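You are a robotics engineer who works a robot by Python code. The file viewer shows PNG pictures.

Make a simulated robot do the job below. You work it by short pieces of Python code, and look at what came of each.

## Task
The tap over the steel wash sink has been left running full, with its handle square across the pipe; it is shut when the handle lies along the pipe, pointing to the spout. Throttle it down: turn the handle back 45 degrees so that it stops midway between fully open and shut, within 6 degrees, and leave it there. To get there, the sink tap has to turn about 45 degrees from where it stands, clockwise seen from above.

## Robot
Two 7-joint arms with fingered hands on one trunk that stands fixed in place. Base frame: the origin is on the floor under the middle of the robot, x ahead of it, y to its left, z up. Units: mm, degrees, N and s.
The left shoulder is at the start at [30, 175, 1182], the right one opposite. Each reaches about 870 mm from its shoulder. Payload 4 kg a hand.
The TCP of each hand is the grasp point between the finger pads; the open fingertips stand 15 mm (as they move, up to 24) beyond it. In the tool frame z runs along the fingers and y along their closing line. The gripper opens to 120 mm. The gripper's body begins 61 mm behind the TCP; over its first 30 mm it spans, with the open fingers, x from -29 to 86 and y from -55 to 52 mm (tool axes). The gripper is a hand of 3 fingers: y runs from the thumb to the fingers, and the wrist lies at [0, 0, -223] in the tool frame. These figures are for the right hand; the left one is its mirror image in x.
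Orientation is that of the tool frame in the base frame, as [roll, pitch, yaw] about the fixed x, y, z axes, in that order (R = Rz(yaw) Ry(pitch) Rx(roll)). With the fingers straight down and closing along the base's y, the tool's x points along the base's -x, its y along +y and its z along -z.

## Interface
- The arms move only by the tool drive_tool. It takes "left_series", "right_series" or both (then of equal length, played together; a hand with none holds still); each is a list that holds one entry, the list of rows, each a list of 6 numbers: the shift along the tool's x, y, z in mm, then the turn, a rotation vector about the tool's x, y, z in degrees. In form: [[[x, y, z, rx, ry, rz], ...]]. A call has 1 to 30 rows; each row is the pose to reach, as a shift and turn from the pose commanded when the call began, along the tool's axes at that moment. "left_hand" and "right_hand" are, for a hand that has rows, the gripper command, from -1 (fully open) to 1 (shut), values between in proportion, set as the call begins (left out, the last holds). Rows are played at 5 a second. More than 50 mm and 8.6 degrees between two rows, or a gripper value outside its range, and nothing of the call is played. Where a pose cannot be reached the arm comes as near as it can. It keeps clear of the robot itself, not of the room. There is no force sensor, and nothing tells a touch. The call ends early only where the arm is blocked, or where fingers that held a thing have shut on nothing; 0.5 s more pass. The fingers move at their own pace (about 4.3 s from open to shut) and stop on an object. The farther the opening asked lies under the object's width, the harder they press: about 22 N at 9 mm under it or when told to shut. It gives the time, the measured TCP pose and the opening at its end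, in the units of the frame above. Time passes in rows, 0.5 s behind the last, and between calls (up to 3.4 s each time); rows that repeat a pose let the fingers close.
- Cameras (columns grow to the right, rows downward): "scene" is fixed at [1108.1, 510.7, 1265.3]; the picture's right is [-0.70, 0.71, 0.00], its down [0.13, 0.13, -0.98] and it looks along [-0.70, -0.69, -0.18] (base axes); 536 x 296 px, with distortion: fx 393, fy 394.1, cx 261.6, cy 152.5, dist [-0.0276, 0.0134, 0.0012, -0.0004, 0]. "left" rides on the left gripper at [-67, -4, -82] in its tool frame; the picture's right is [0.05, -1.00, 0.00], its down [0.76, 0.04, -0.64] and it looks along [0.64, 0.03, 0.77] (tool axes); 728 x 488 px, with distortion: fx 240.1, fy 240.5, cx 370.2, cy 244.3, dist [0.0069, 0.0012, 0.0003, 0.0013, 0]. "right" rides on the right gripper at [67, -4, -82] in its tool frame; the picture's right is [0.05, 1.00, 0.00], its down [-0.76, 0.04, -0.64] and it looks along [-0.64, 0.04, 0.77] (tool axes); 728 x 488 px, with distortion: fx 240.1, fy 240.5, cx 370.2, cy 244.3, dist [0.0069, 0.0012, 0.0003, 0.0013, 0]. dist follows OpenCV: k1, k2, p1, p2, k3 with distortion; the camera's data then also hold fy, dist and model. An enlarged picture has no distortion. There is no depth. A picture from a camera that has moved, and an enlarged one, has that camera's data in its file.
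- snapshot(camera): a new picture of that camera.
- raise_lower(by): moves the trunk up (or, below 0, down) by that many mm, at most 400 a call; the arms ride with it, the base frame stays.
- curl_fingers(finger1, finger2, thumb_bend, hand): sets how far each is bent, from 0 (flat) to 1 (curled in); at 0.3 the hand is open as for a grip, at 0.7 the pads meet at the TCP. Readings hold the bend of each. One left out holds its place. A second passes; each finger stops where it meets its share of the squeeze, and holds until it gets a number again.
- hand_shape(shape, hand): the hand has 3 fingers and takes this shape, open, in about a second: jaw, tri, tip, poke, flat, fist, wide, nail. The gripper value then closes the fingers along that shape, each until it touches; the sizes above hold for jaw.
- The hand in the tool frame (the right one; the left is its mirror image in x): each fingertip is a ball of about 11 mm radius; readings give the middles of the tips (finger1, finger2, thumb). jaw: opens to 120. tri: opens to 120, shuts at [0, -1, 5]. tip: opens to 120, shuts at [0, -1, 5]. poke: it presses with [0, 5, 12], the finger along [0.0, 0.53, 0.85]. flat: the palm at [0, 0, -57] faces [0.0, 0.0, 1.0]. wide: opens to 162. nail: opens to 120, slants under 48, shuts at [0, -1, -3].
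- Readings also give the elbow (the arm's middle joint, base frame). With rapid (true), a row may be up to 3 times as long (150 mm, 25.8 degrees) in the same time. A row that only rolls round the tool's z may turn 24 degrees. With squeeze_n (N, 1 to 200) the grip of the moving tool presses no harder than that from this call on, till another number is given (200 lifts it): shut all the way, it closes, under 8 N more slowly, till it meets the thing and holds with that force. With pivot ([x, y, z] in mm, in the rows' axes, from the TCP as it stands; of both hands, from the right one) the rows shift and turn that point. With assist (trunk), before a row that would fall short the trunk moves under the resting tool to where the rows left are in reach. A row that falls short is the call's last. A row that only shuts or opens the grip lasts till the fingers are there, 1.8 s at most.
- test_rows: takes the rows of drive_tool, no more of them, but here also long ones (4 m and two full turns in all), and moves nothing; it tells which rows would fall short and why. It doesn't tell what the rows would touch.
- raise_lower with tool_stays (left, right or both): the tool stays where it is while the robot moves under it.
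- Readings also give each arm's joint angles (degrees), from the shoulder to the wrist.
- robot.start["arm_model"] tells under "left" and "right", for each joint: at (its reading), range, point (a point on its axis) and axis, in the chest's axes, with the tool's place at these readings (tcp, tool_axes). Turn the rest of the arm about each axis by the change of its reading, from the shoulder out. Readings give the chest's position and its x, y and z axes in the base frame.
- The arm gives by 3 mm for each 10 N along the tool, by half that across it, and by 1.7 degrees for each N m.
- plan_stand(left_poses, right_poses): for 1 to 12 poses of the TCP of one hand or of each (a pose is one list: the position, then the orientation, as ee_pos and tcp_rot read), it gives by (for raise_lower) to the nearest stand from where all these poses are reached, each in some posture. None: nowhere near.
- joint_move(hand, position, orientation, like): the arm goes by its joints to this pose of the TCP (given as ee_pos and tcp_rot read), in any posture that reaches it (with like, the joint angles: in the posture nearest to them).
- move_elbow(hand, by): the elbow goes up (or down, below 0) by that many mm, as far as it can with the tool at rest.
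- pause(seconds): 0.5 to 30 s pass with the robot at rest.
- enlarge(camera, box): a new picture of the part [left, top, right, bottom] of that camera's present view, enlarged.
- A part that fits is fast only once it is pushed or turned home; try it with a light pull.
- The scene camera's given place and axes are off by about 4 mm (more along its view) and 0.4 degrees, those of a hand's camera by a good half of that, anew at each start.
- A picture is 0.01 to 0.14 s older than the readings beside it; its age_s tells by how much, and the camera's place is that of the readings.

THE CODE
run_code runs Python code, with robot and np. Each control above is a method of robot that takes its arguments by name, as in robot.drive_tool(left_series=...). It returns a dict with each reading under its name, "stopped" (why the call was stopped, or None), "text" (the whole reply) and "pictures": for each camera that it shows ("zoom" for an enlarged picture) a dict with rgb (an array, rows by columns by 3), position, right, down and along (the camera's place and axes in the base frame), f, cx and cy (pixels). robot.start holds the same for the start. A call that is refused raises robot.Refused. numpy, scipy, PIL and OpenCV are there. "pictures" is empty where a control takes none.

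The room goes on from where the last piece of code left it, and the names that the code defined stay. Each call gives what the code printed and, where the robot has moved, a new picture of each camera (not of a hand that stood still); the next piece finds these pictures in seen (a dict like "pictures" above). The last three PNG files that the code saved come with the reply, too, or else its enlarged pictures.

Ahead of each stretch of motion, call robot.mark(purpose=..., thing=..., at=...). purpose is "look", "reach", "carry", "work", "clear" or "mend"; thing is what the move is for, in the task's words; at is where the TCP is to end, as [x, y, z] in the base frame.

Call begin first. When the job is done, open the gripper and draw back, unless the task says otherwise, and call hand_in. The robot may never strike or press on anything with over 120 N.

Request:
begin()

```text
The code runs in /workdir/runs/start0.
time: 0.0
left_ee_pos: [507.3, 182.3, 1211.7]
left_tcp_rot: [-180.0, 0.0, 179.9]
left_opening: 119.8
left_shape: jaw
left_bend: [0.3, 0.3, 0.3]
left_fingertips: [[-14.6, 71.4, 5.2], [15.6, 70.4, 4.6], [0.2, -72.5, 3.9]]
left_joint angles: [-15.7, 26.0, -8.9, 79.0, -16.3, 78.5, 101.2]
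left_elbow: [202.2, 232.9, 1464.4]
right_ee_pos: [448.7, -271.8, 1247.2]
right_tcp_rot: [180.0, 0.0, 180.0]
right_opening: 119.8
right_shape: jaw
right_bend: [0.3, 0.3, 0.3]
right_fingertips: [[14.3, 69.7, 5.0], [-14.5, 70.3, 4.6], [0.1, -72.1, 2.9]]
right_joint angles: [1.7, 12.7, 3.5, 86.2, -21.0, 82.3, -85.3]
right_elbow: [138.2, -284.2, 1477.8]
trunk travel left (down, up): [-243.0, 297.0]
chest position: [-0.2, 0.5, 1181.5]
chest axes: [[1.0, 0.0, -0.0004], [0.0, 1.0, 0.0], [0.0004, 0.0, 1.0]]
at 0 s; pictures: scene, right, left
```

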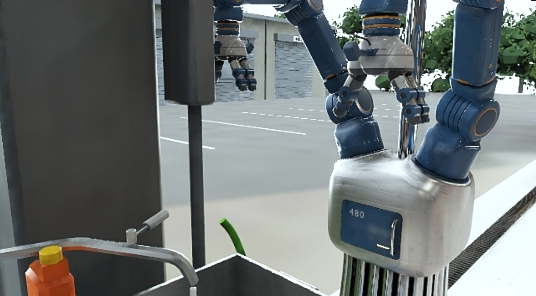

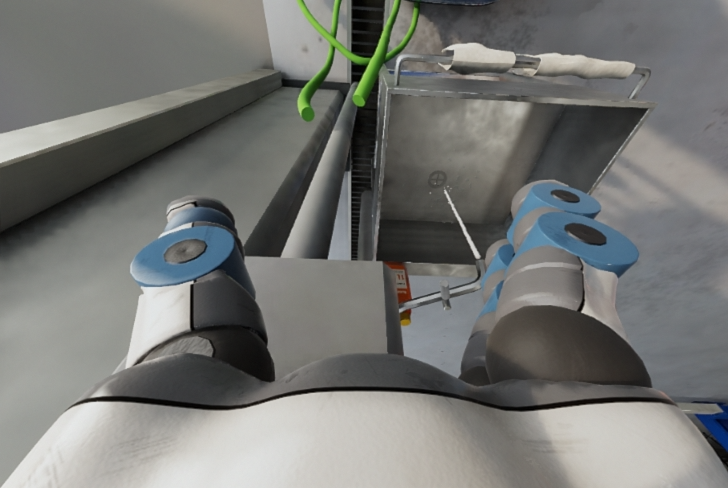

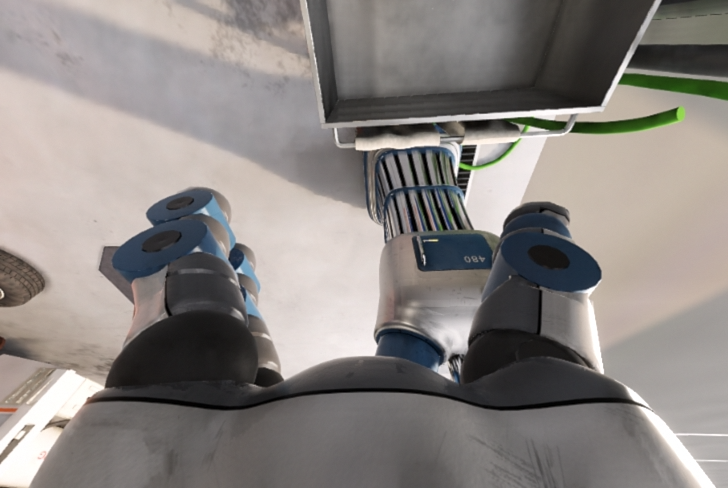

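```python
import numpy as np, json
from PIL import Image
s=robot.start
print(s.keys())
for k,p in s['pictures'].items():
    print(k,{a:(b if a!='rgb' else b.shape) for a,b in p.items()})
print(s['arm_model'])
z1=robot.enlarge(camera='scene',box=[90,180,230,296])['pictures']['zoom']
z2=robot.enlarge(camera='right',box=[385,245,505,335])['pictures']['zoom']
z3=robot.enlarge(camera='scene',box=[0,100,330,296])['pictures']['zoom']
for z in (z1,z2,z3): print({a:(b if a!='rgb' else b.shape) for a,b in z.items()})
```

```text
dict_keys(['stopped', 'text', 'time', 'left_ee_pos', 'left_tcp_rot', 'left_opening', 'left_shape', 'left_bend', 'left_fingertips', 'left_joint angles', 'left_elbow', 'right_ee_pos', 'right_tcp_rot', 'right_opening', 'right_shape', 'right_bend', 'right_fingertips', 'right_joint angles', 'right_elbow', 'trunk travel left (down, up)', 'chest position', 'chest axes', 'pictures', 'arm_model'])
scene {'position': array([1108.1,  510.7, 1265.3]), 'right': array([-0.7047,  0.7095,  0.    ]), 'down': array([ 0.1313,  0.1304, -0.9827]), 'along': array([-0.6972, -0.6926, -0.185 ]), 'f': 393.0, 'cx': 261.6, 'cy': 152.5, 'fy': 394.1, 'dist': array([-0.0276,  0.0134,  0.0012, -0.0004,  0.    ]), 'model': 'radial', 'age_s': 0.044, 'rgb': (296, 536, 3)}
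right {'position': array([ 381.1, -275.2, 1331.8]), 'right': array([-0.0542,  0.9985, -0.0015]), 'down': array([0.7641, 0.0425, 0.6437]), 'along': array([ 0.6429,  0.0337, -0.7653]), 'f': 240.1, 'cx': 370.2, 'cy': 244.3, 'fy': 240.5, 'dist': array([0.0069, 0.0012, 0.0003, 0.0013, 0.    ]), 'model': 'radial', 'age_s': 0.017, 'rgb': (488, 728, 3)}
left {'position': array([ 573.8,  179.7, 1293.6]), 'right': array([-5.390e-02, -9.985e-01, -7.000e-04]), 'down': array([-0.7642,  0.0408,  0.6436]), 'along': array([-0.6426,  0.0352, -0.7653]), 'f': 240.1, 'cx': 370.2, 'cy': 244.3, 'fy': 240.5, 'dist': array([0.0069, 0.0012, 0.0003, 0.0013, 0.    ]), 'model': 'radial', 'age_s': 0.047, 'rgb': (488, 728, 3)}
{'left': {'at': [-15.66, 25.97, -8.93, 78.97, -16.31, 78.51, 101.24], 'range': [[-129.0, 129.0], [-84.0, 118.0], [-147.0, 147.0], [2.0, 147.0], [-164.0, 164.0], [-115.0, 115.0], [-172.0, 172.0]], 'point': [[29.6, 120.1, -150.1], [29.6, 175.0, 0.2], [71.6, 194.7, 88.6], [202.1, 232.3, 281.3], [305.3, 222.1, 295.6], [506.1, 182.2, 254.1], [506.1, 182.2, 184.1]], 'axis': [[-0.0003, 0.3429, 0.9394], [0.27, 0.9045, -0.3301], [-0.4213, -0.1973, -0.8852], [0.1323, 0.9523, -0.2752], [-0.9613, 0.191, 0.1989], [0.1949, 0.9808, 0.0001], [-0.0004, 0.0, 1.0]], 'slides': [False, False, False, False, False, False, False], 'tcp': [506.2, 182.2, 31.5], 'tool_axes': [[-1.0, -0.0001, -0.0004], [-0.0001, 1.0, 0.0], [0.0004, 0.0, -1.0]]}, 'right': {'at': [1.74, 12.68, 3.48, 86.2, -20.99, 82.28, -85.3], 'range': [[-129.0, 129.0], [-84.0, 118.0], [-147.0, 147.0], [2.0, 147.0], [-164.0, 164.0], [-115.0, 115.0], [-172.0, 172.0]], 'point': [[29.6, -120.1, -150.1], [29.6, -175.0, 0.2], [51.4, -209.0, 91.5], [137.6, -284.7, 297.5], [240.2, -289.2, 317.6], [446.5, -272.1, 289.6], [446.6, -272.1, 219.6]], 'axis':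 [[0.0003, 0.3429, -0.9394], [0.0303, 0.9389, 0.3428], [0.2191, -0.3408, 0.9143], [-0.0289, 0.9343, 0.3552], [0.9877, 0.0815, -0.1339], [-0.0822, 0.9966, 0.0003], [0.0004, 0.0003, -1.0]], 'slides': [False, False, False, False, False, False, False], 'tcp': [446.6, -272.1, 67.0], 'tool_axes': [[-1.0, -0.0002, -0.0004], [-0.0002, 1.0, 0.0003], [0.0004, 0.0003, -1.0]]}}
{'position': array([1108.1,  510.7, 1265.3]), 'right': array([-0.7047,  0.7095,  0.    ]), 'down': array([ 0.1313,  0.1304, -0.9827]), 'along': array([-0.6972, -0.6926, -0.185 ]), 'f': 990.6, 'cx': 525.2, 'cy': -69.3, 'age_s': 0.043, 'rgb': (294, 536, 3)}
{'position': array([ 381.1, -275.2, 1331.7]), 'right': array([-0.0546,  0.9985, -0.0012]), 'down': array([0.764 , 0.0426, 0.6438]), 'along': array([ 0.6429,  0.0342, -0.7652]), 'f': 1297.7, 'cx': -38.7, 'cy': -3.5, 'age_s': 0.017, 'rgb': (485, 728, 3)}
{'position': array([1108.1,  510.7, 1265.3]), 'right': array([-0.7047,  0.7095,  0.    ]), 'down': array([ 0.1313,  0.1304, -0.9827]), 'along': array([-0.6972, -0.6926, -0.185 ]), 'f': 584.4, 'cx': 413.3, 'cy': 78.8, 'age_s': 0.043, 'rgb': (294, 536, 3)}
at 0 s; pictures: 002_zoom.png, 003_zoom.png, 004_zoom.png
```

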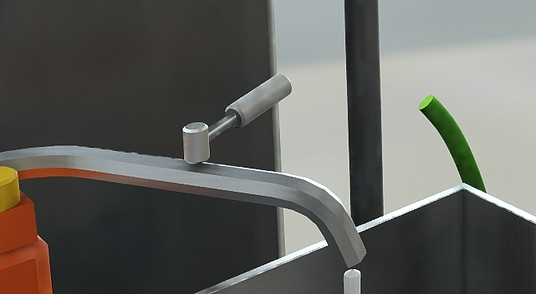

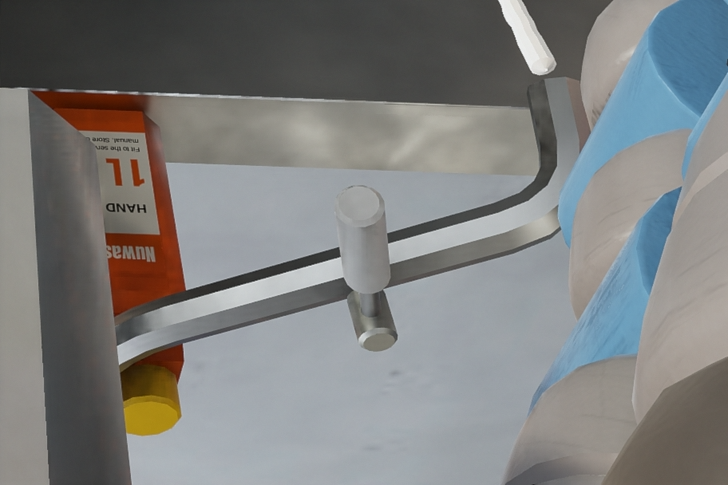

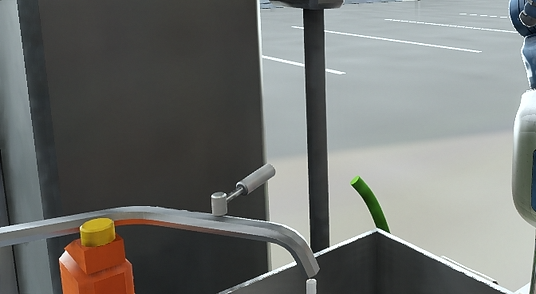

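```python
z4=robot.enlarge(camera='scene',box=[108,203,192,249])['pictures']['zoom']
z5=robot.enlarge(camera='right',box=[390,258,500,332])['pictures']['zoom']
for z in (z4,z5): print({a:(b if a!='rgb' else b.shape) for a,b in z.items()})
Image.fromarray(z4['rgb']).resize((1608,z4['rgb'].shape[0]*3),Image.LANCZOS).save('a.png')
Image.fromarray(z5['rgb']).resize((1456,z5['rgb'].shape[0]*2),Image.LANCZOS).save('b.png')
Image.fromarray(s['pictures']['scene']['rgb']).resize((1608,888),Image.LANCZOS).save('c.png')
```

```text
{'position': array([1108.1,  510.7, 1265.3]), 'right': array([-0.7047,  0.7095,  0.    ]), 'down': array([ 0.1313,  0.1304, -0.9827]), 'along': array([-0.6972, -0.6926, -0.185 ]), 'f': 2491.5, 'cx': 977.7, 'cy': -319.1, 'age_s': 0.043, 'rgb': (294, 536, 3)}
{'position': array([ 381.1, -275.2, 1331.7]), 'right': array([-0.0546,  0.9985, -0.0012]), 'down': array([0.764 , 0.0426, 0.6438]), 'along': array([ 0.6429,  0.0342, -0.7652]), 'f': 1578.9, 'cx': -126.1, 'cy': -89.5, 'age_s': 0.017, 'rgb': (485, 728, 3)}
at 0 s; pictures: a.png, b.png, c.png
```

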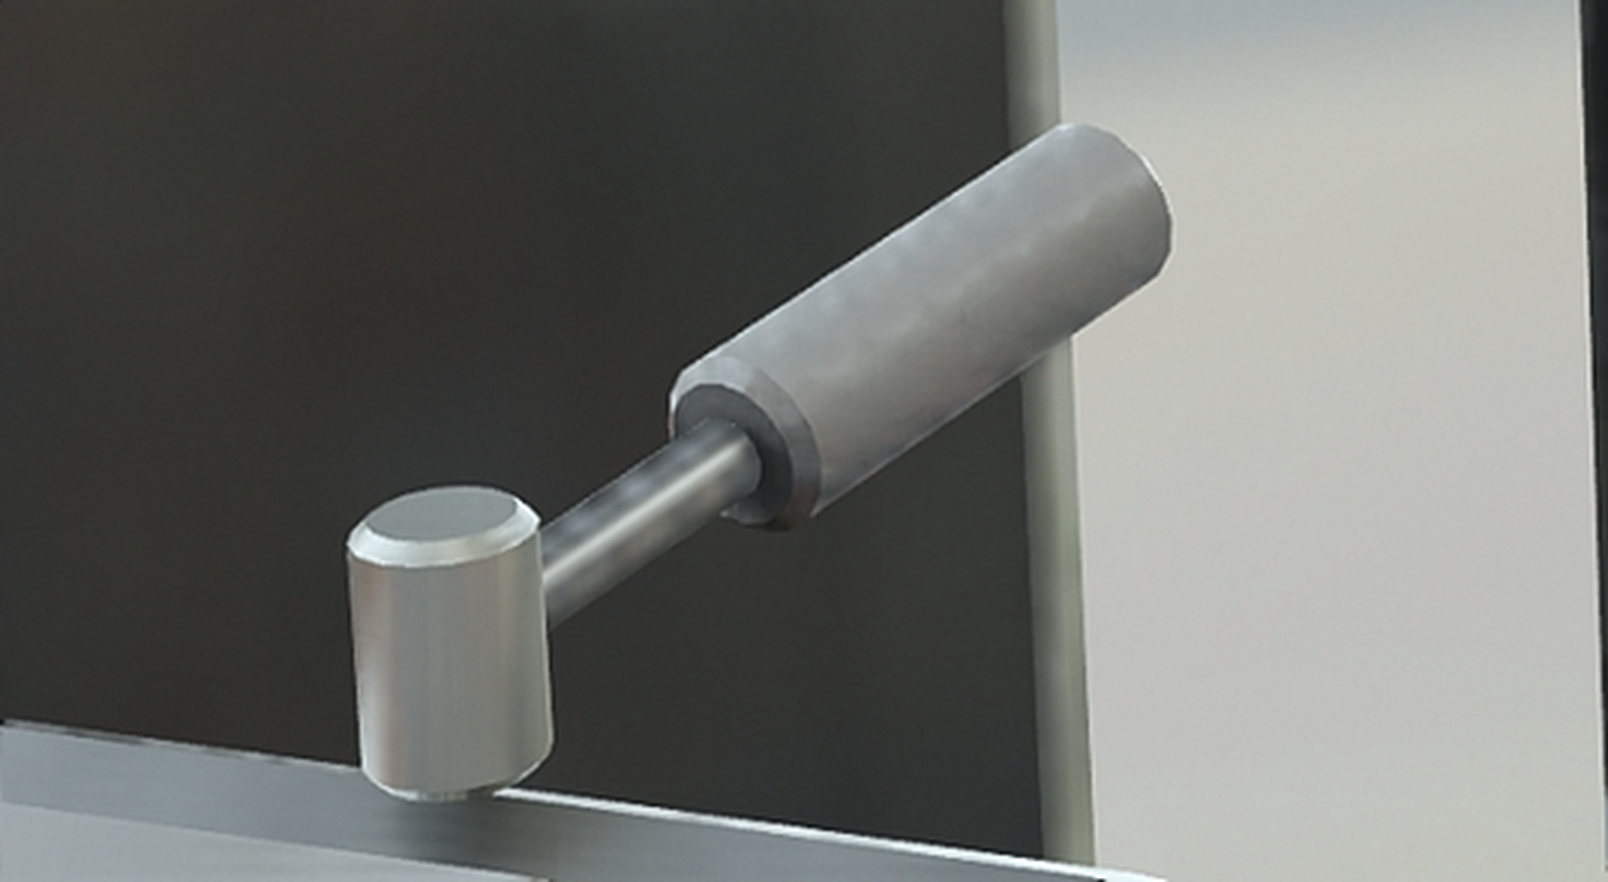

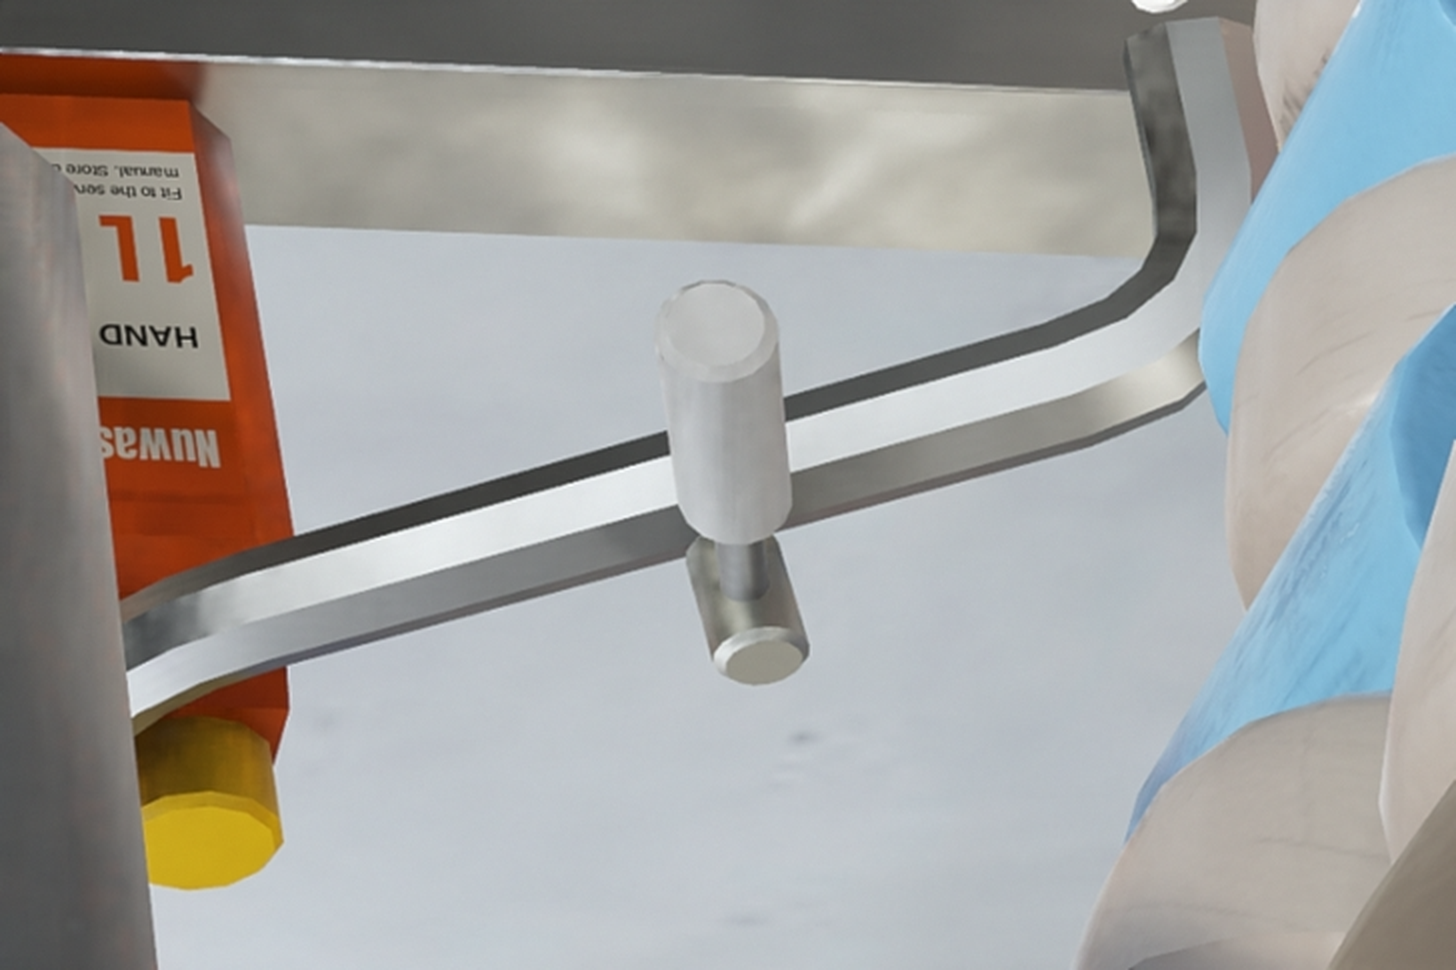

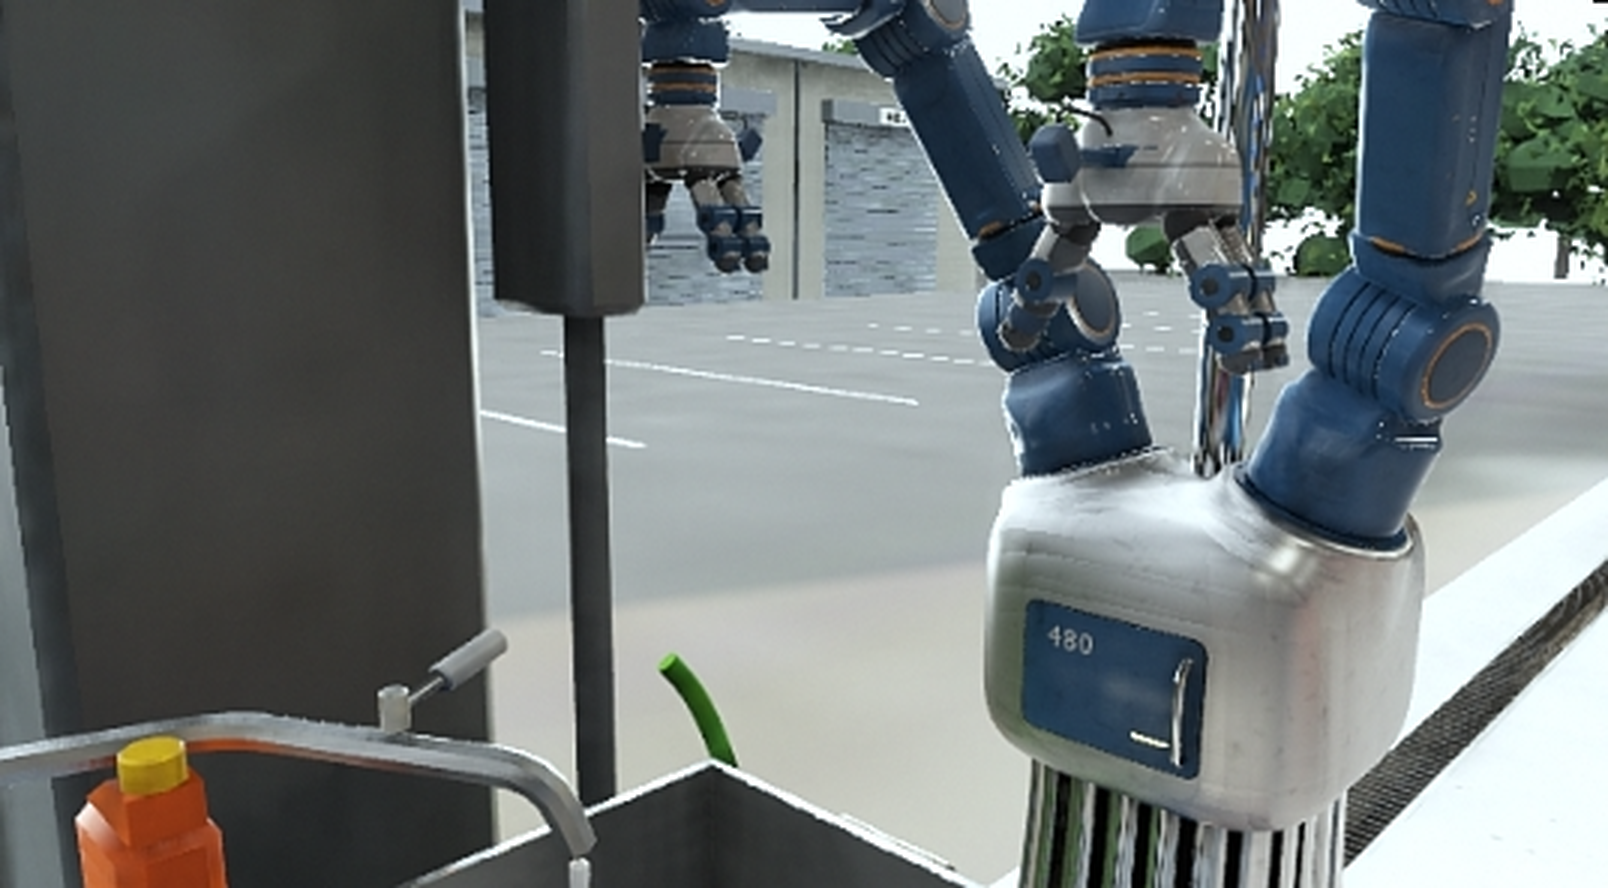

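```python
import cv2
def ray(p,u,v):
    if 'dist' in p:
        K=np.array([[p['f'],0,p['cx']],[0,p['fy'],p['cy']],[0,0,1]])
        x,y=cv2.undistortPoints(np.array([[[u,v]]],float),K,np.array(p['dist']))[0,0]
    else:
        x=(u-p['cx'])/p['f'];y=(v-p['cy'])/p['f']
    d=p['along']+x*p['right']+y*p['down']
    return np.array(p['position'],float),d/np.linalg.norm(d)
def proj(p,X):
    d=np.array(X,float)-p['position']
    x,y,z=d@p['right'],d@p['down'],d@p['along']
    if 'dist' in p:
        K=np.array([[p['f'],0,p['cx']],[0,p['fy'],p['cy']],[0,0,1]])
        return cv2.projectPoints(np.array([[x,y,z]]),np.zeros(3),np.zeros(3),K,np.array(p['dist']))[0][0,0]
    return np.array([p['cx']+p['f']*x/z,p['cy']+p['f']*y/z])
def tri(*rs):
    A=np.zeros((3,3));b=np.zeros(3)
    for o,d in rs:
        M=np.eye(3)-np.outer(d,d);A+=M;b+=M@o
    X=np.linalg.solve(A,b)
    return X.round(1),[round(float(np.linalg.norm(np.cross(X-o,d))),1) for o,d in rs]
def atz(r,z):
    o,d=r;return (o+d*(z-o[2])/d[2]).round(1)
A=lambda u,v:ray(z4,(u+.5)/3-.5,(v+.5)/3-.5)
B=lambda u,v:ray(z5,(u+.5)/2-.5,(v+.5)/2-.5)
C=lambda u,v:ray(s['pictures']['scene'],(u+.5)/3-.5,(v+.5)/3-.5)
R0=lambda u,v:ray(s['pictures']['right'],u,v)
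print('stem top',tri(A(443,514),B(761,661)))
print('handle end',tri(A(1108,197),B(716,323)))
print('grip start',tri(A(733,452),B(737,500)))
print('spout',tri(ray(z1,354,261),B(1190,35)))
print('cap',tri(C(151,748),B(200,848)))
st=tri(A(443,514),B(761,661))[0]
print('dist',np.linalg.norm(st-z4['position']),(st-z4['position'])@z4['along'],(st-z5['position'])@z5['along'])
for z in (st[2]-30,st[2]-35,st[2]-40):
  for a,b in [((300,568),(1050,349)),((300,616),(1050,399))]:
    p,q=atz(B(*a),z),atz(B(*b),z);print(p,q,np.degrees(np.arctan2(*(q-p)[[1,0]])))
print('box',tri(C(640,305),R0(385,262)))
print('sink corner',tri(C(712,763),R0(389,90)))
```

```text
stem top (array([ 821.2,  -81.5, 1016.7]), [0.8, 0.8])
handle end (array([ 736.3, -111. , 1017.3]), [0.8, 0.8])
grip start (array([ 787.4,  -92.8, 1010. ]), [0.8, 0.8])
spout (array([756.8,   1.1, 926.7]), [0.2, 0.2])
cap (array([ 925.9, -158.4,  990.5]), [1.7, 1.7])
dist 703.4304585387243 656.1754 530.60283
[ 839.  -152.1  986.7] [773.2 -37.8 986.7] 119.92808922171614
[ 853.1 -149.8  986.7] [785.8 -33.7 986.7] 120.09969857714339
[ 845.7 -150.4  981.7] [778.9 -34.3 981.7] 119.91466179310228
[ 860.  -148.   981.7] [791.7 -30.2 981.7] 120.10499759570995
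[ 852.3 -148.6  976.7] [784.6 -30.9 976.7] 119.90713254542003
[ 866.8 -146.1  976.7] [797.5 -26.7 976.7] 120.1309656116871
box (array([ 501.4, -259. , 1209.3]), [1.3, 1.3])
sink corner (array([ 449.1, -237.4,  799. ]), [0.3, 0.3])
at 0 s; pictures: none, as the robot has not moved
```

```python
z6=robot.enlarge(camera='scene',box=[60,210,210,296])['pictures']['zoom']
Image.fromarray(z6['rgb']).resize((1608,z6['rgb'].shape[0]*3),Image.LANCZOS).save('a.png')
z7=robot.enlarge(camera='right',box=[240,60,660,340])['pictures']['zoom']
Image.fromarray(z7['rgb']).resize((1456,z7['rgb'].shape[0]*2),Image.LANCZOS).save('b.png')
```

```text
at 0 s; pictures: a.png, b.png
```

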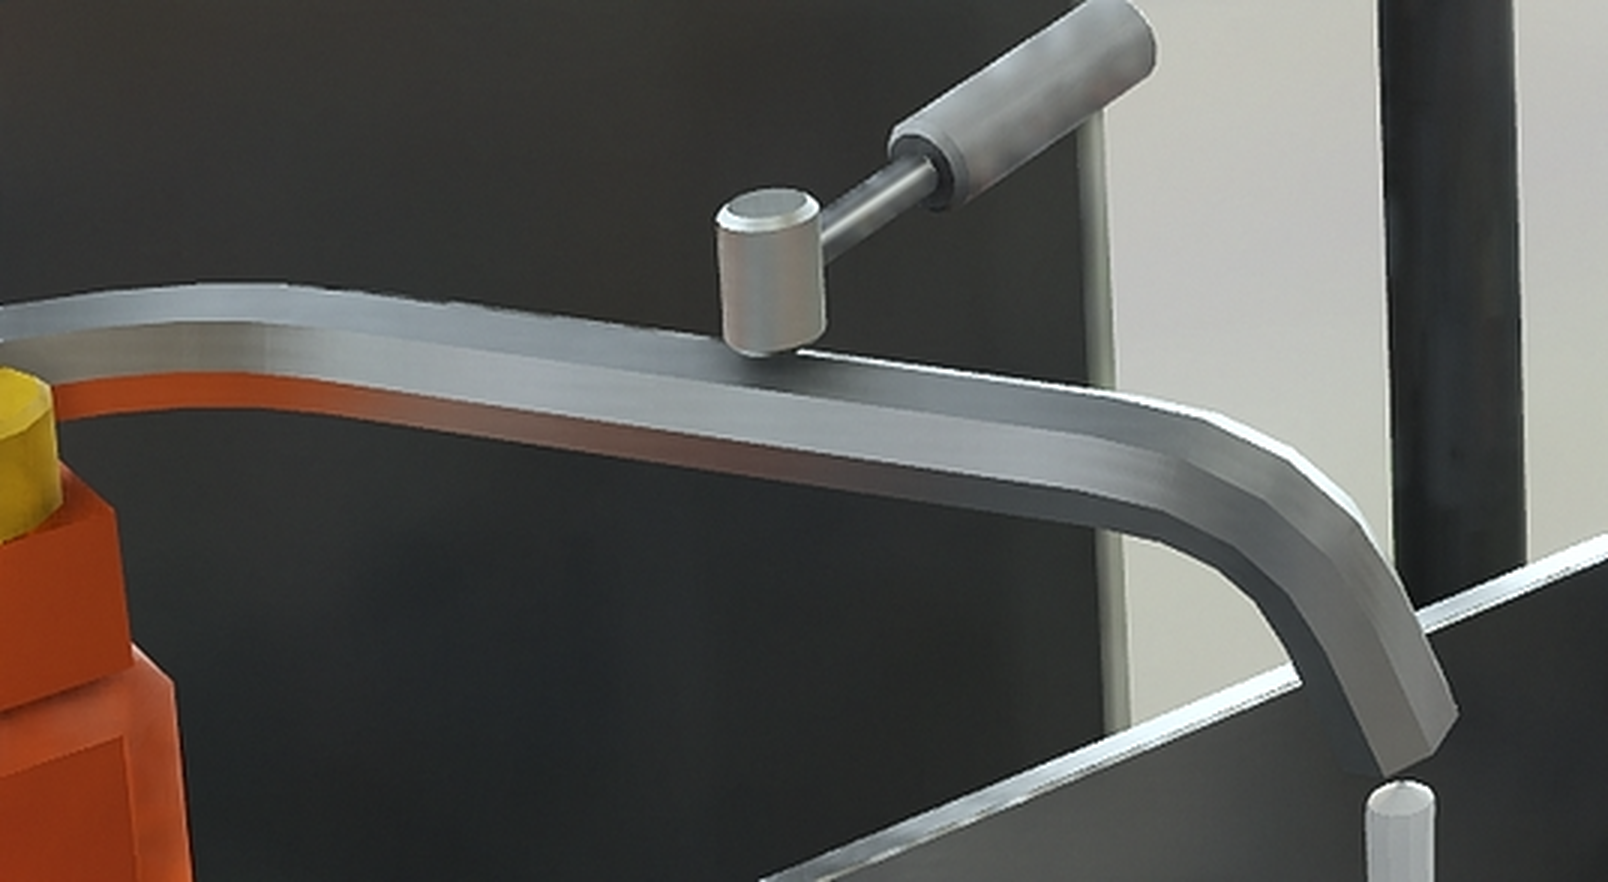

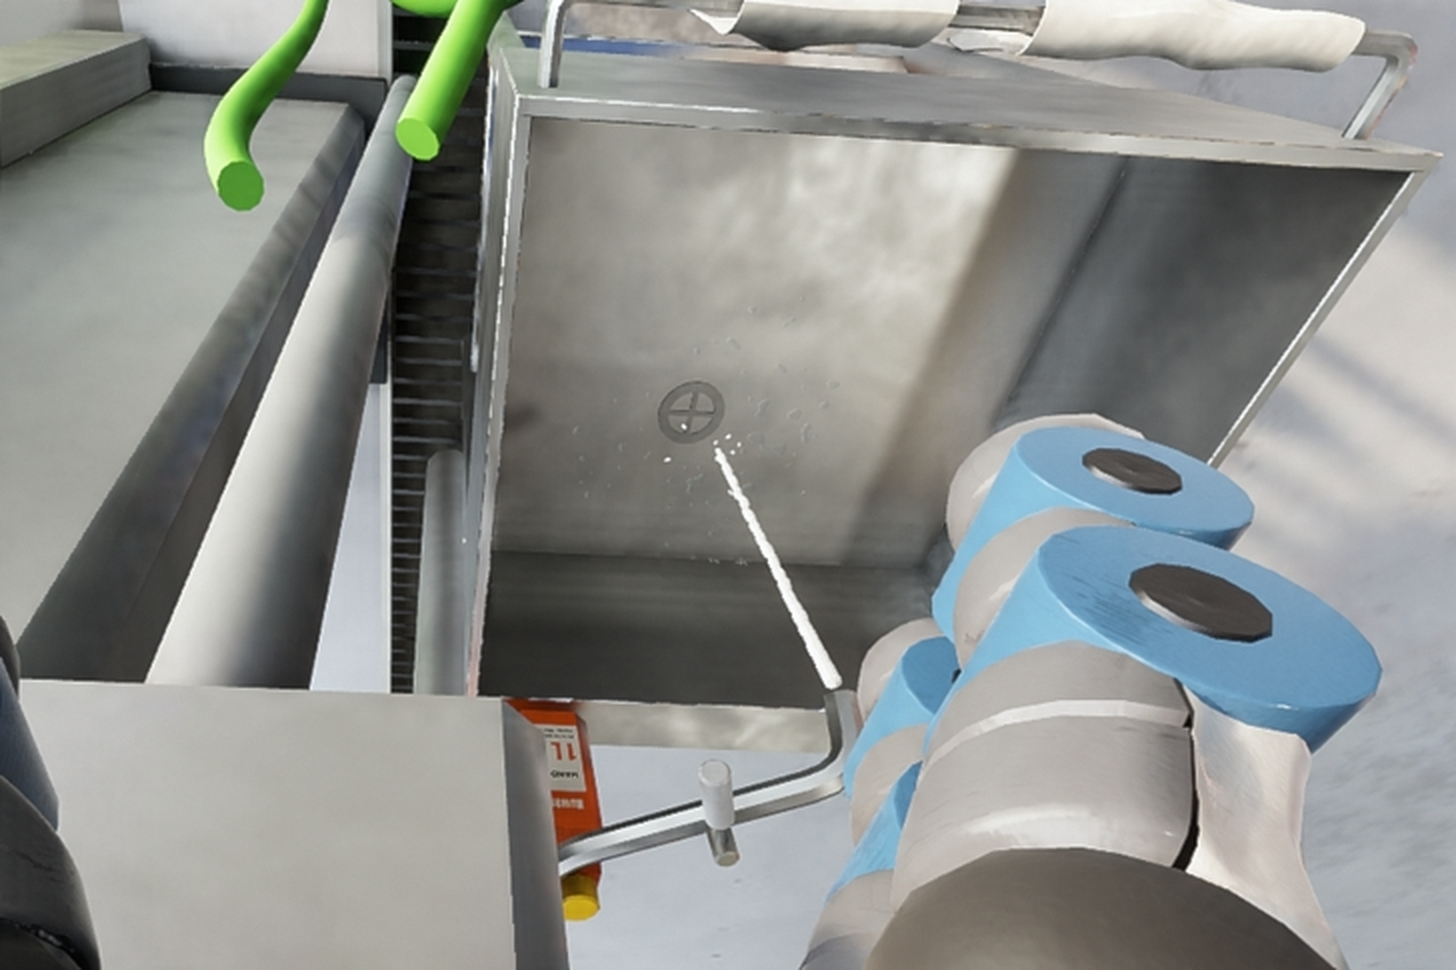

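```python
D=lambda u,v:ray(z6,(u+.5)/3-.5,(v+.5)/3-.5)
def plane(r1,r2):
    n=np.cross(r1[1],r2[1]);n/=np.linalg.norm(n);return n,n@r1[0]
def hit(r,pl):
    o,d=r;n,c=pl;return o+d*(c-n@o)/(n@d)
pl=plane(D(400,(297+423)/2),D(1050,(382+521)/2))
p,q=hit(B(350,(521+646)/2),pl),hit(B(1030,(329+458)/2),pl)
print(p,q,np.degrees(np.arctan2(*(q-p)[[1,0]])),np.degrees(np.arcsin((q-p)[2]/np.linalg.norm(q-p))))
pl=plane(A(560,568),A(1108,197))
p,q=hit(B(744,580),pl),hit(B(716,323),pl)
print(p,q,np.degrees(np.arctan2(*(q-p)[[1,0]])),np.degrees(np.arcsin((q-p)[2]/np.linalg.norm(q-p))))
print('stem base',tri(A(457,770),B(730,545)))
for z in (z4,z5):
    k=3 if z is z4 else 2
    print([proj(z,st+np.array([0,0,dz]))*k for dz in (0,-10,-20,-25,-30)])
print('grip dia',120/2/z5['f']*((np.array([740,-110,1017])-z5['position'])@z5['along']),'stem dia',195/3/z4['f']*656)
print('box far',C(495,297),atz(C(495,297),1209),atz(C(600,315),1209),atz(C(640,305),1209))
```

```text
[ 852.14676719 -139.83627473  979.89475662] [793.16970421 -32.45582981 979.37235189] 118.77711659886403 -0.24431680049050344
[ 810.20955074  -84.68011184 1007.72465567] [ 733.77013348 -111.50786287 1018.74461643] -160.66058467548208 7.746462557416989
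stem base (array([821.5, -81.2, 992.9]), [1.0, 1.0])
[array([450.0027298 , 516.76914762]), array([456.98381282, 624.24962417]), array([463.92575208, 731.12744489]), array([467.38214554, 784.34194107]), array([470.82887588, 837.40766433])]
[array([758.08820525, 664.25201009]), array([743.79603114, 614.49401575]), array([729.90452509, 566.1309414 ]), array([723.10379407, 542.45429618]), array([716.39707147, 519.10493991])]
grip dia 18.133957438723165 stem dia 17.114188240016055
box far (array([1108.1,  510.7, 1265.3]), array([-0.52059991, -0.85242394, -0.04846818])) [ 503.4 -479.5 1209. ] [ 590.9 -194.1 1209. ] [ 491.3 -273.6 1209. ]
at 0 s; pictures: none, as the robot has not moved
```

```python
from scipy.spatial.transform import Rotation as Ro, Slerp
E=lambda u,v:ray(z7,(u+.5)/2-.5,(v+.5)/2-.5)
def vert(r1,r2):
    M=np.array([r1[1][:2],-r2[1][:2]]).T;t=np.linalg.solve(M,(r2[0]-r1[0])[:2]);return (r1[0]+t[0]*r1[1]).round(1),(r2[0]+t[1]*r2[1]).round(1)
print('post',vert(C(586,330),E(230,680)))
print('box edge',vert(C(643,200),E(555,800)),vert(C(643,200),E(505,702)))
print('column',vert(C(484,500),E(120,670)))
print('hose',tri(C(670,661),E(418,138)))
ST=np.array([821.3,-81.4,1016.7]); AZ=199.3
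def toolR(az,th):
    a=np.radians(az-180);t=np.radians(th)
    f=np.array([np.cos(a),np.sin(a),0]);z=f*np.sin(t)+np.array([0,0,-np.cos(t)]);y=np.array([-np.sin(a),np.cos(a),0])
    return np.array([np.cross(y,z),y,z]).T
def hp(az,r): return np.array([ST[0]+r*np.cos(np.radians(az)),ST[1]+r*np.sin(np.radians(az)),1010+(r-36)*0.136])
def rpy(R): return Ro.from_matrix(R).as_euler('xyz',degrees=True)
def rows_from(P,R,poses): return [[*(R.T@(p-P)),*Ro.from_matrix(R.T@r).as_rotvec(degrees=True)] for p,r in poses]
for th in (45,50,55,60):
    ps=[]
    for az in (AZ,AZ-22,AZ-46):
        R=toolR(az,th);p=hp(az,70)-6*R[:,2];ps.append([*p,*rpy(R)])
    print(th,robot.plan_stand(right_poses=[list(map(float,p)) for p in ps])['text'])
TH=52
Rg=toolR(AZ,TH);G=hp(AZ,70)-6*Rg[:,2]
P0=np.array(s['right_ee_pos']);Rs=Ro.from_euler('xyz',s['right_tcp_rot'],degrees=True).as_matrix()
P3=G-70*Rg[:,2];P1=np.array([425,-140,1205.]);P2=np.array([560,-135,1130.])
sl=Slerp([0,1],Ro.from_matrix([Rs,Rg]))
N=16;path=[]
for i in range(1,N+1):
    u=i/N;t=0.5*u+0.5*(3*u*u-2*u**3)
    p=(1-t)**3*P0+3*(1-t)**2*t*P1+3*(1-t)*t*t*P2+t**3*P3
    path.append((p,sl(t).as_matrix()));print(p.round(),(p-223*path[-1][1][:,2]).round())
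r=robot.test_rows(right_series=[np.array(rows_from(P0,Rs,path)).tolist()]);print(r)
full=path+[(G,Rg)]+[(hp(a,70)-6*toolR(a,TH)[:,2],toolR(a,TH)) for a in AZ-np.arange(1,10)*5]
r=robot.test_rows(right_series=[np.array(rows_from(P0,Rs,full)).tolist()]);print(r)
```

```text
post (array([ 513.5, -320.2, 1186.9]), array([ 513.5, -320.2, 1192.1]))
box edge (array([ 504.2, -250.5, 1294. ]), array([ 504.2, -250.5, 1231. ])) (array([ 496.8, -259.8, 1294.3]), array([ 496.8, -259.8, 1212.8]))
column (array([ 582.6, -382.1, 1040. ]), array([ 582.6, -382.1, 1116.5]))
hose (array([ 454. , -290.1,  883.3]), [0.8, 0.8])
45 by: None
50 by: 0.0
55 by: 0.0
60 by: 0.0
[ 447. -258. 1242.] [ 439. -259. 1465.]
[ 446. -241. 1236.] [ 429. -244. 1458.]
[ 448. -224. 1228.] [ 420. -229. 1449.]
[ 453. -206. 1218.] [ 412. -214. 1437.]
[ 461. -190. 1206.] [ 408. -201. 1422.]
[ 475. -175. 1193.] [ 407. -190. 1405.]
[ 492. -163. 1179.] [ 411. -182. 1386.]
[ 513. -153. 1164.] [ 418. -177. 1364.]
[ 537. -145. 1149.] [ 429. -174. 1342.]
[ 563. -139. 1133.] [ 442. -173. 1318.]
[ 589. -134. 1118.] [ 458. -173. 1294.]
[ 616. -131. 1104.] [ 475. -175. 1271.]
[ 641. -129. 1090.] [ 492. -177. 1249.]
[ 664. -127. 1079.] [ 507. -179. 1229.]
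[ 683. -125. 1069.] [ 522. -181. 1212.]
[ 699. -124. 1061.] [ 533. -182. 1199.]
{'stopped': None, 'text': 'every row is in reach\nright fingertips at the last pose, as now bent (base frame): [[669.0, -60.0, 1048.0], [686.0, -54.0, 1071.0], [723.0, -192.0, 1061.0]]', 'every row is in reach': '', 'right fingertips at the last pose, as now bent (base frame)': [[669.0, -60.0, 1048.0], [686.0, -54.0, 1071.0], [723.0, -192.0, 1061.0]], 'pictures': {}}
{'stopped': None, 'text': 'every row is in reach\nright fingertips at the last pose, as now bent (base frame): [[778.0, 16.0, 1005.0], [795.0, 8.0, 1028.0], [723.0, -115.0, 1018.0]]', 'every row is in reach': '', 'right fingertips at the last pose, as now bent (base frame)': [[778.0, 16.0, 1005.0], [795.0, 8.0, 1028.0], [723.0, -115.0, 1018.0]], 'pictures': {}}
at 0 s; pictures: scene
```

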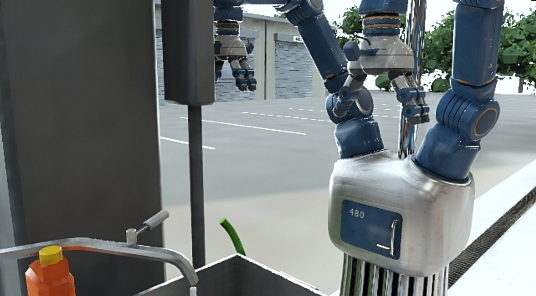

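```python
Rp=toolR(189,TH)
P3=G-70*Rg[:,2];P1=np.array([400,-110,1205.]);P2=np.array([545,-122,1140.])
sl=Slerp([0,1],Ro.from_matrix([Rs,Rp]))
N=16;path=[]
for i in range(1,N+1):
    u=i/N;t=0.4*u+0.6*(3*u*u-2*u**3)
    p=(1-t)**3*P0+3*(1-t)**2*t*P1+3*(1-t)*t*t*P2+t**3*P3
    path.append((p,sl(t).as_matrix()))
def boxd(X):
    X=np.atleast_2d(X);lo=np.array([496,-420,1205]);hi=np.array([660,-248,2000])
    return np.linalg.norm(np.maximum(0,np.maximum(lo-X,X-hi)),axis=1).min()
g=np.array([[x,y,z] for x in (-32,0,32) for y in np.linspace(-84,81,12) for z in np.linspace(-109,15,8)])
cl=[(round(boxd(p+g@R.T)),round(boxd(p-223*R[:,2]))) for p,R in [(P0,Rs)]+path];print(cl)
rows=np.array(rows_from(P0,Rs,path)).tolist()
t=robot.test_rows(right_series=[rows]);print(t['text'])
if min(c[0] for c in cl[1:])>=cl[0][0] and t['text'].startswith('every'):
    robot.mark(purpose='reach',thing='sink tap handle',at=G.round(1).tolist())
    r=robot.drive_tool(right_series=[rows],right_hand=0.0);print(r['text'])
    Pc,Rc=path[-1]
```

```text
[(15, 47), (19, 58), (21, 71), (22, 88), (19, 106), (11, 121), (6, 132), (18, 138), (25, 138), (30, 134), (31, 126), (32, 117), (34, 109), (36, 103), (44, 99), (52, 98), (60, 96)]
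every row is in reach
right fingertips at the last pose, as now bent (base frame): [[681.0, -56.0, 1048.0], [699.0, -53.0, 1071.0], [711.0, -195.0, 1061.0]]
at 0 s; pictures: scene
```

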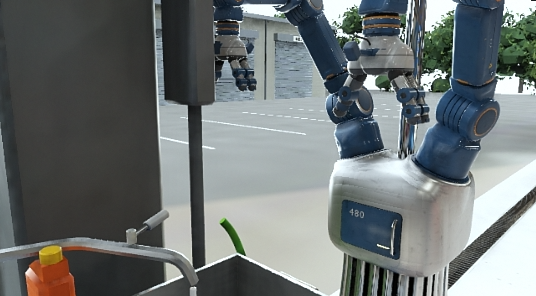

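```python
P1=np.array([385,-95,1190.]);P2=np.array([520,-118,1135.])
path=[]
for i in range(1,N+1):
    u=i/N;t=0.4*u+0.6*(3*u*u-2*u**3)
    p=(1-t)**3*P0+3*(1-t)**2*t*P1+3*(1-t)*t*t*P2+t**3*P3
    path.append((p,sl(t).as_matrix()))
cl=[(round(boxd(p+g@R.T)),round(boxd(p-223*R[:,2]))) for p,R in [(P0,Rs)]+path];print(cl)
rows=np.array(rows_from(P0,Rs,path)).tolist()
t=robot.test_rows(right_series=[rows]);print(t['text'])
if min(c[0] for c in cl[1:])>=cl[0][0] and t['text'].startswith('every'):
    robot.mark(purpose='reach',thing='sink tap handle',at=G.round(1).tolist())
    r=robot.drive_tool(right_series=[rows],right_hand=0.0);print(r['text'])
    Pc,Rc=path[-1];print(Pc,rpy(Rc))
```

```text
[(15, 47), (20, 59), (25, 75), (27, 95), (27, 116), (24, 134), (21, 147), (27, 154), (34, 154), (37, 149), (37, 139), (36, 127), (37, 115), (39, 106), (45, 100), (53, 98), (60, 96)]
every row is in reach
right fingertips at the last pose, as now bent (base frame): [[681.0, -56.0, 1048.0], [699.0, -53.0, 1071.0], [711.0, -195.0, 1061.0]]
time: 4.0
left_ee_pos: [506.9, 182.4, 1211.7]
left_tcp_rot: [-180.0, 0.0, 179.9]
left_opening: 119.8
left_shape: jaw
left_bend: [0.3, 0.3, 0.3]
left_fingertips: [[-14.6, 71.4, 5.2], [15.6, 70.4, 4.6], [0.2, -72.5, 3.9]]
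left_joint angles: [-15.7, 26.0, -8.9, 78.9, -16.3, 78.6, 101.2]
left_elbow: [202.0, 231.3, 1462.5]
right_ee_pos: [698.1, -124.4, 1061.9]
right_tcp_rot: [-179.9, 51.7, -171.3]
right_opening: 60.3
right_shape: jaw
right_bend: [0.5, 0.5, 0.49]
right_fingertips: [[15.4, 40.6, 4.7], [-15.0, 39.6, 4.9], [0.2, -42.1, 2.8]]
right_joint angles: [0.1, 45.1, 4.9, 92.2, -129.1, 13.5, 18.2]
right_elbow: [287.8, -244.3, 1377.4]
right joints allow a turn about the tool's z of: [240.0, -230.0]
trunk travel left (down, up): [-243.0, 297.0]
chest position: [-0.4, 0.6, 1181.3]
chest axes: [[1.0, 0.0, -0.0001], [0.0, 1.0, -0.0001], [0.0001, 0.0001, 1.0]]
[ 698.71081066 -124.33012356 1061.41427212] [-180.   52. -171.]
at 4 s; pictures: scene, right
```

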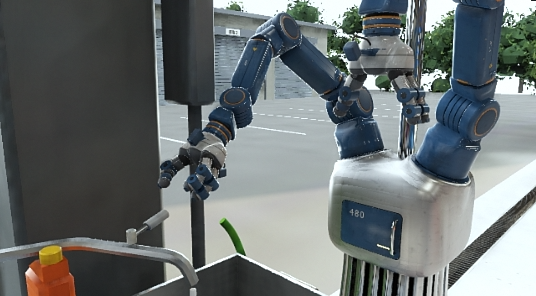

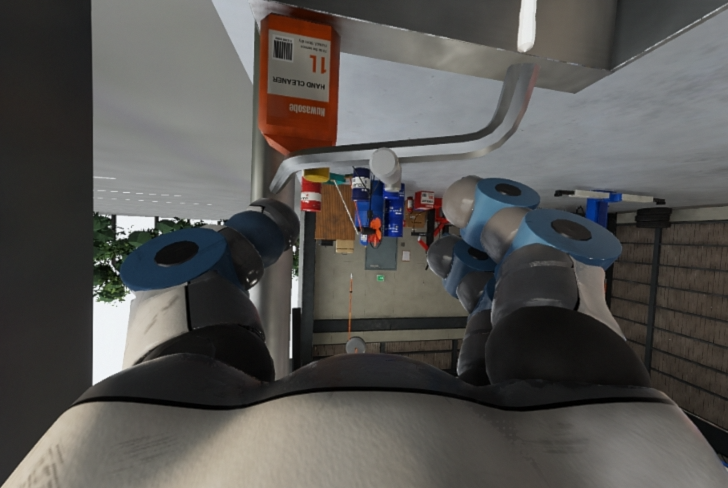

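```python
from PIL import ImageDraw
z8=robot.enlarge(camera='right',box=[325,125,445,205])['pictures']['zoom']
z9=robot.enlarge(camera='scene',box=[90,120,290,260])['pictures']['zoom']
def show(z,k,name,pts=()):
    im=Image.fromarray(z['rgb']).resize((z['rgb'].shape[1]*k,z['rgb'].shape[0]*k),Image.LANCZOS);d=ImageDraw.Draw(im)
    for X in pts:
        u,v=(proj(z,X)+.5)*k-.5;d.line([u-6,v,u+6,v],fill='red');d.line([u,v-6,u,v+6],fill='red');print(name,np.round(X,1),round(u,1),round(v,1))
    im.save(name)
Rm=Ro.from_euler('xyz',r['right_tcp_rot'],degrees=True).as_matrix()
tips=[np.array(r['right_ee_pos'])+Rm@np.array(t) for t in r['right_fingertips']]
show(z8,2,'a.png',[ST,hp(AZ,90),hp(AZ,36)]);show(z9,3,'b.png',[ST,hp(AZ,90)]+tips)
print({a:b for a,b in z8.items() if a!='rgb'})
```

```text
a.png [ 821.3  -81.4 1016.7] 822.2 823.2
a.png [ 736.4 -111.1 1017.3] 716.9 496.4
a.png [ 787.3  -93.3 1010. ] 796.2 624.6
b.png [ 821.3  -81.4 1016.7] 437.1 692.6
b.png [ 736.4 -111.1 1017.3] 655.8 587.4
b.png [ 686.2  -85.2 1046.9] 842.6 475.2
b.png [ 705.2  -83.3 1070.6] 791.2 412.4
b.png [ 706.5 -165.7 1060.1] 639.3 396.5
{'position': array([ 593.9, -144.5, 1060.4]), 'right': array([-0.1847,  0.9818, -0.0435]), 'down': array([-0.0379,  0.0371,  0.9986]), 'along': array([0.982 , 0.1861, 0.0303]), 'f': 1457.4, 'cx': 274.6, 'cy': 722.6, 'age_s': 0.039}
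at 4 s; pictures: a.png, b.png
```

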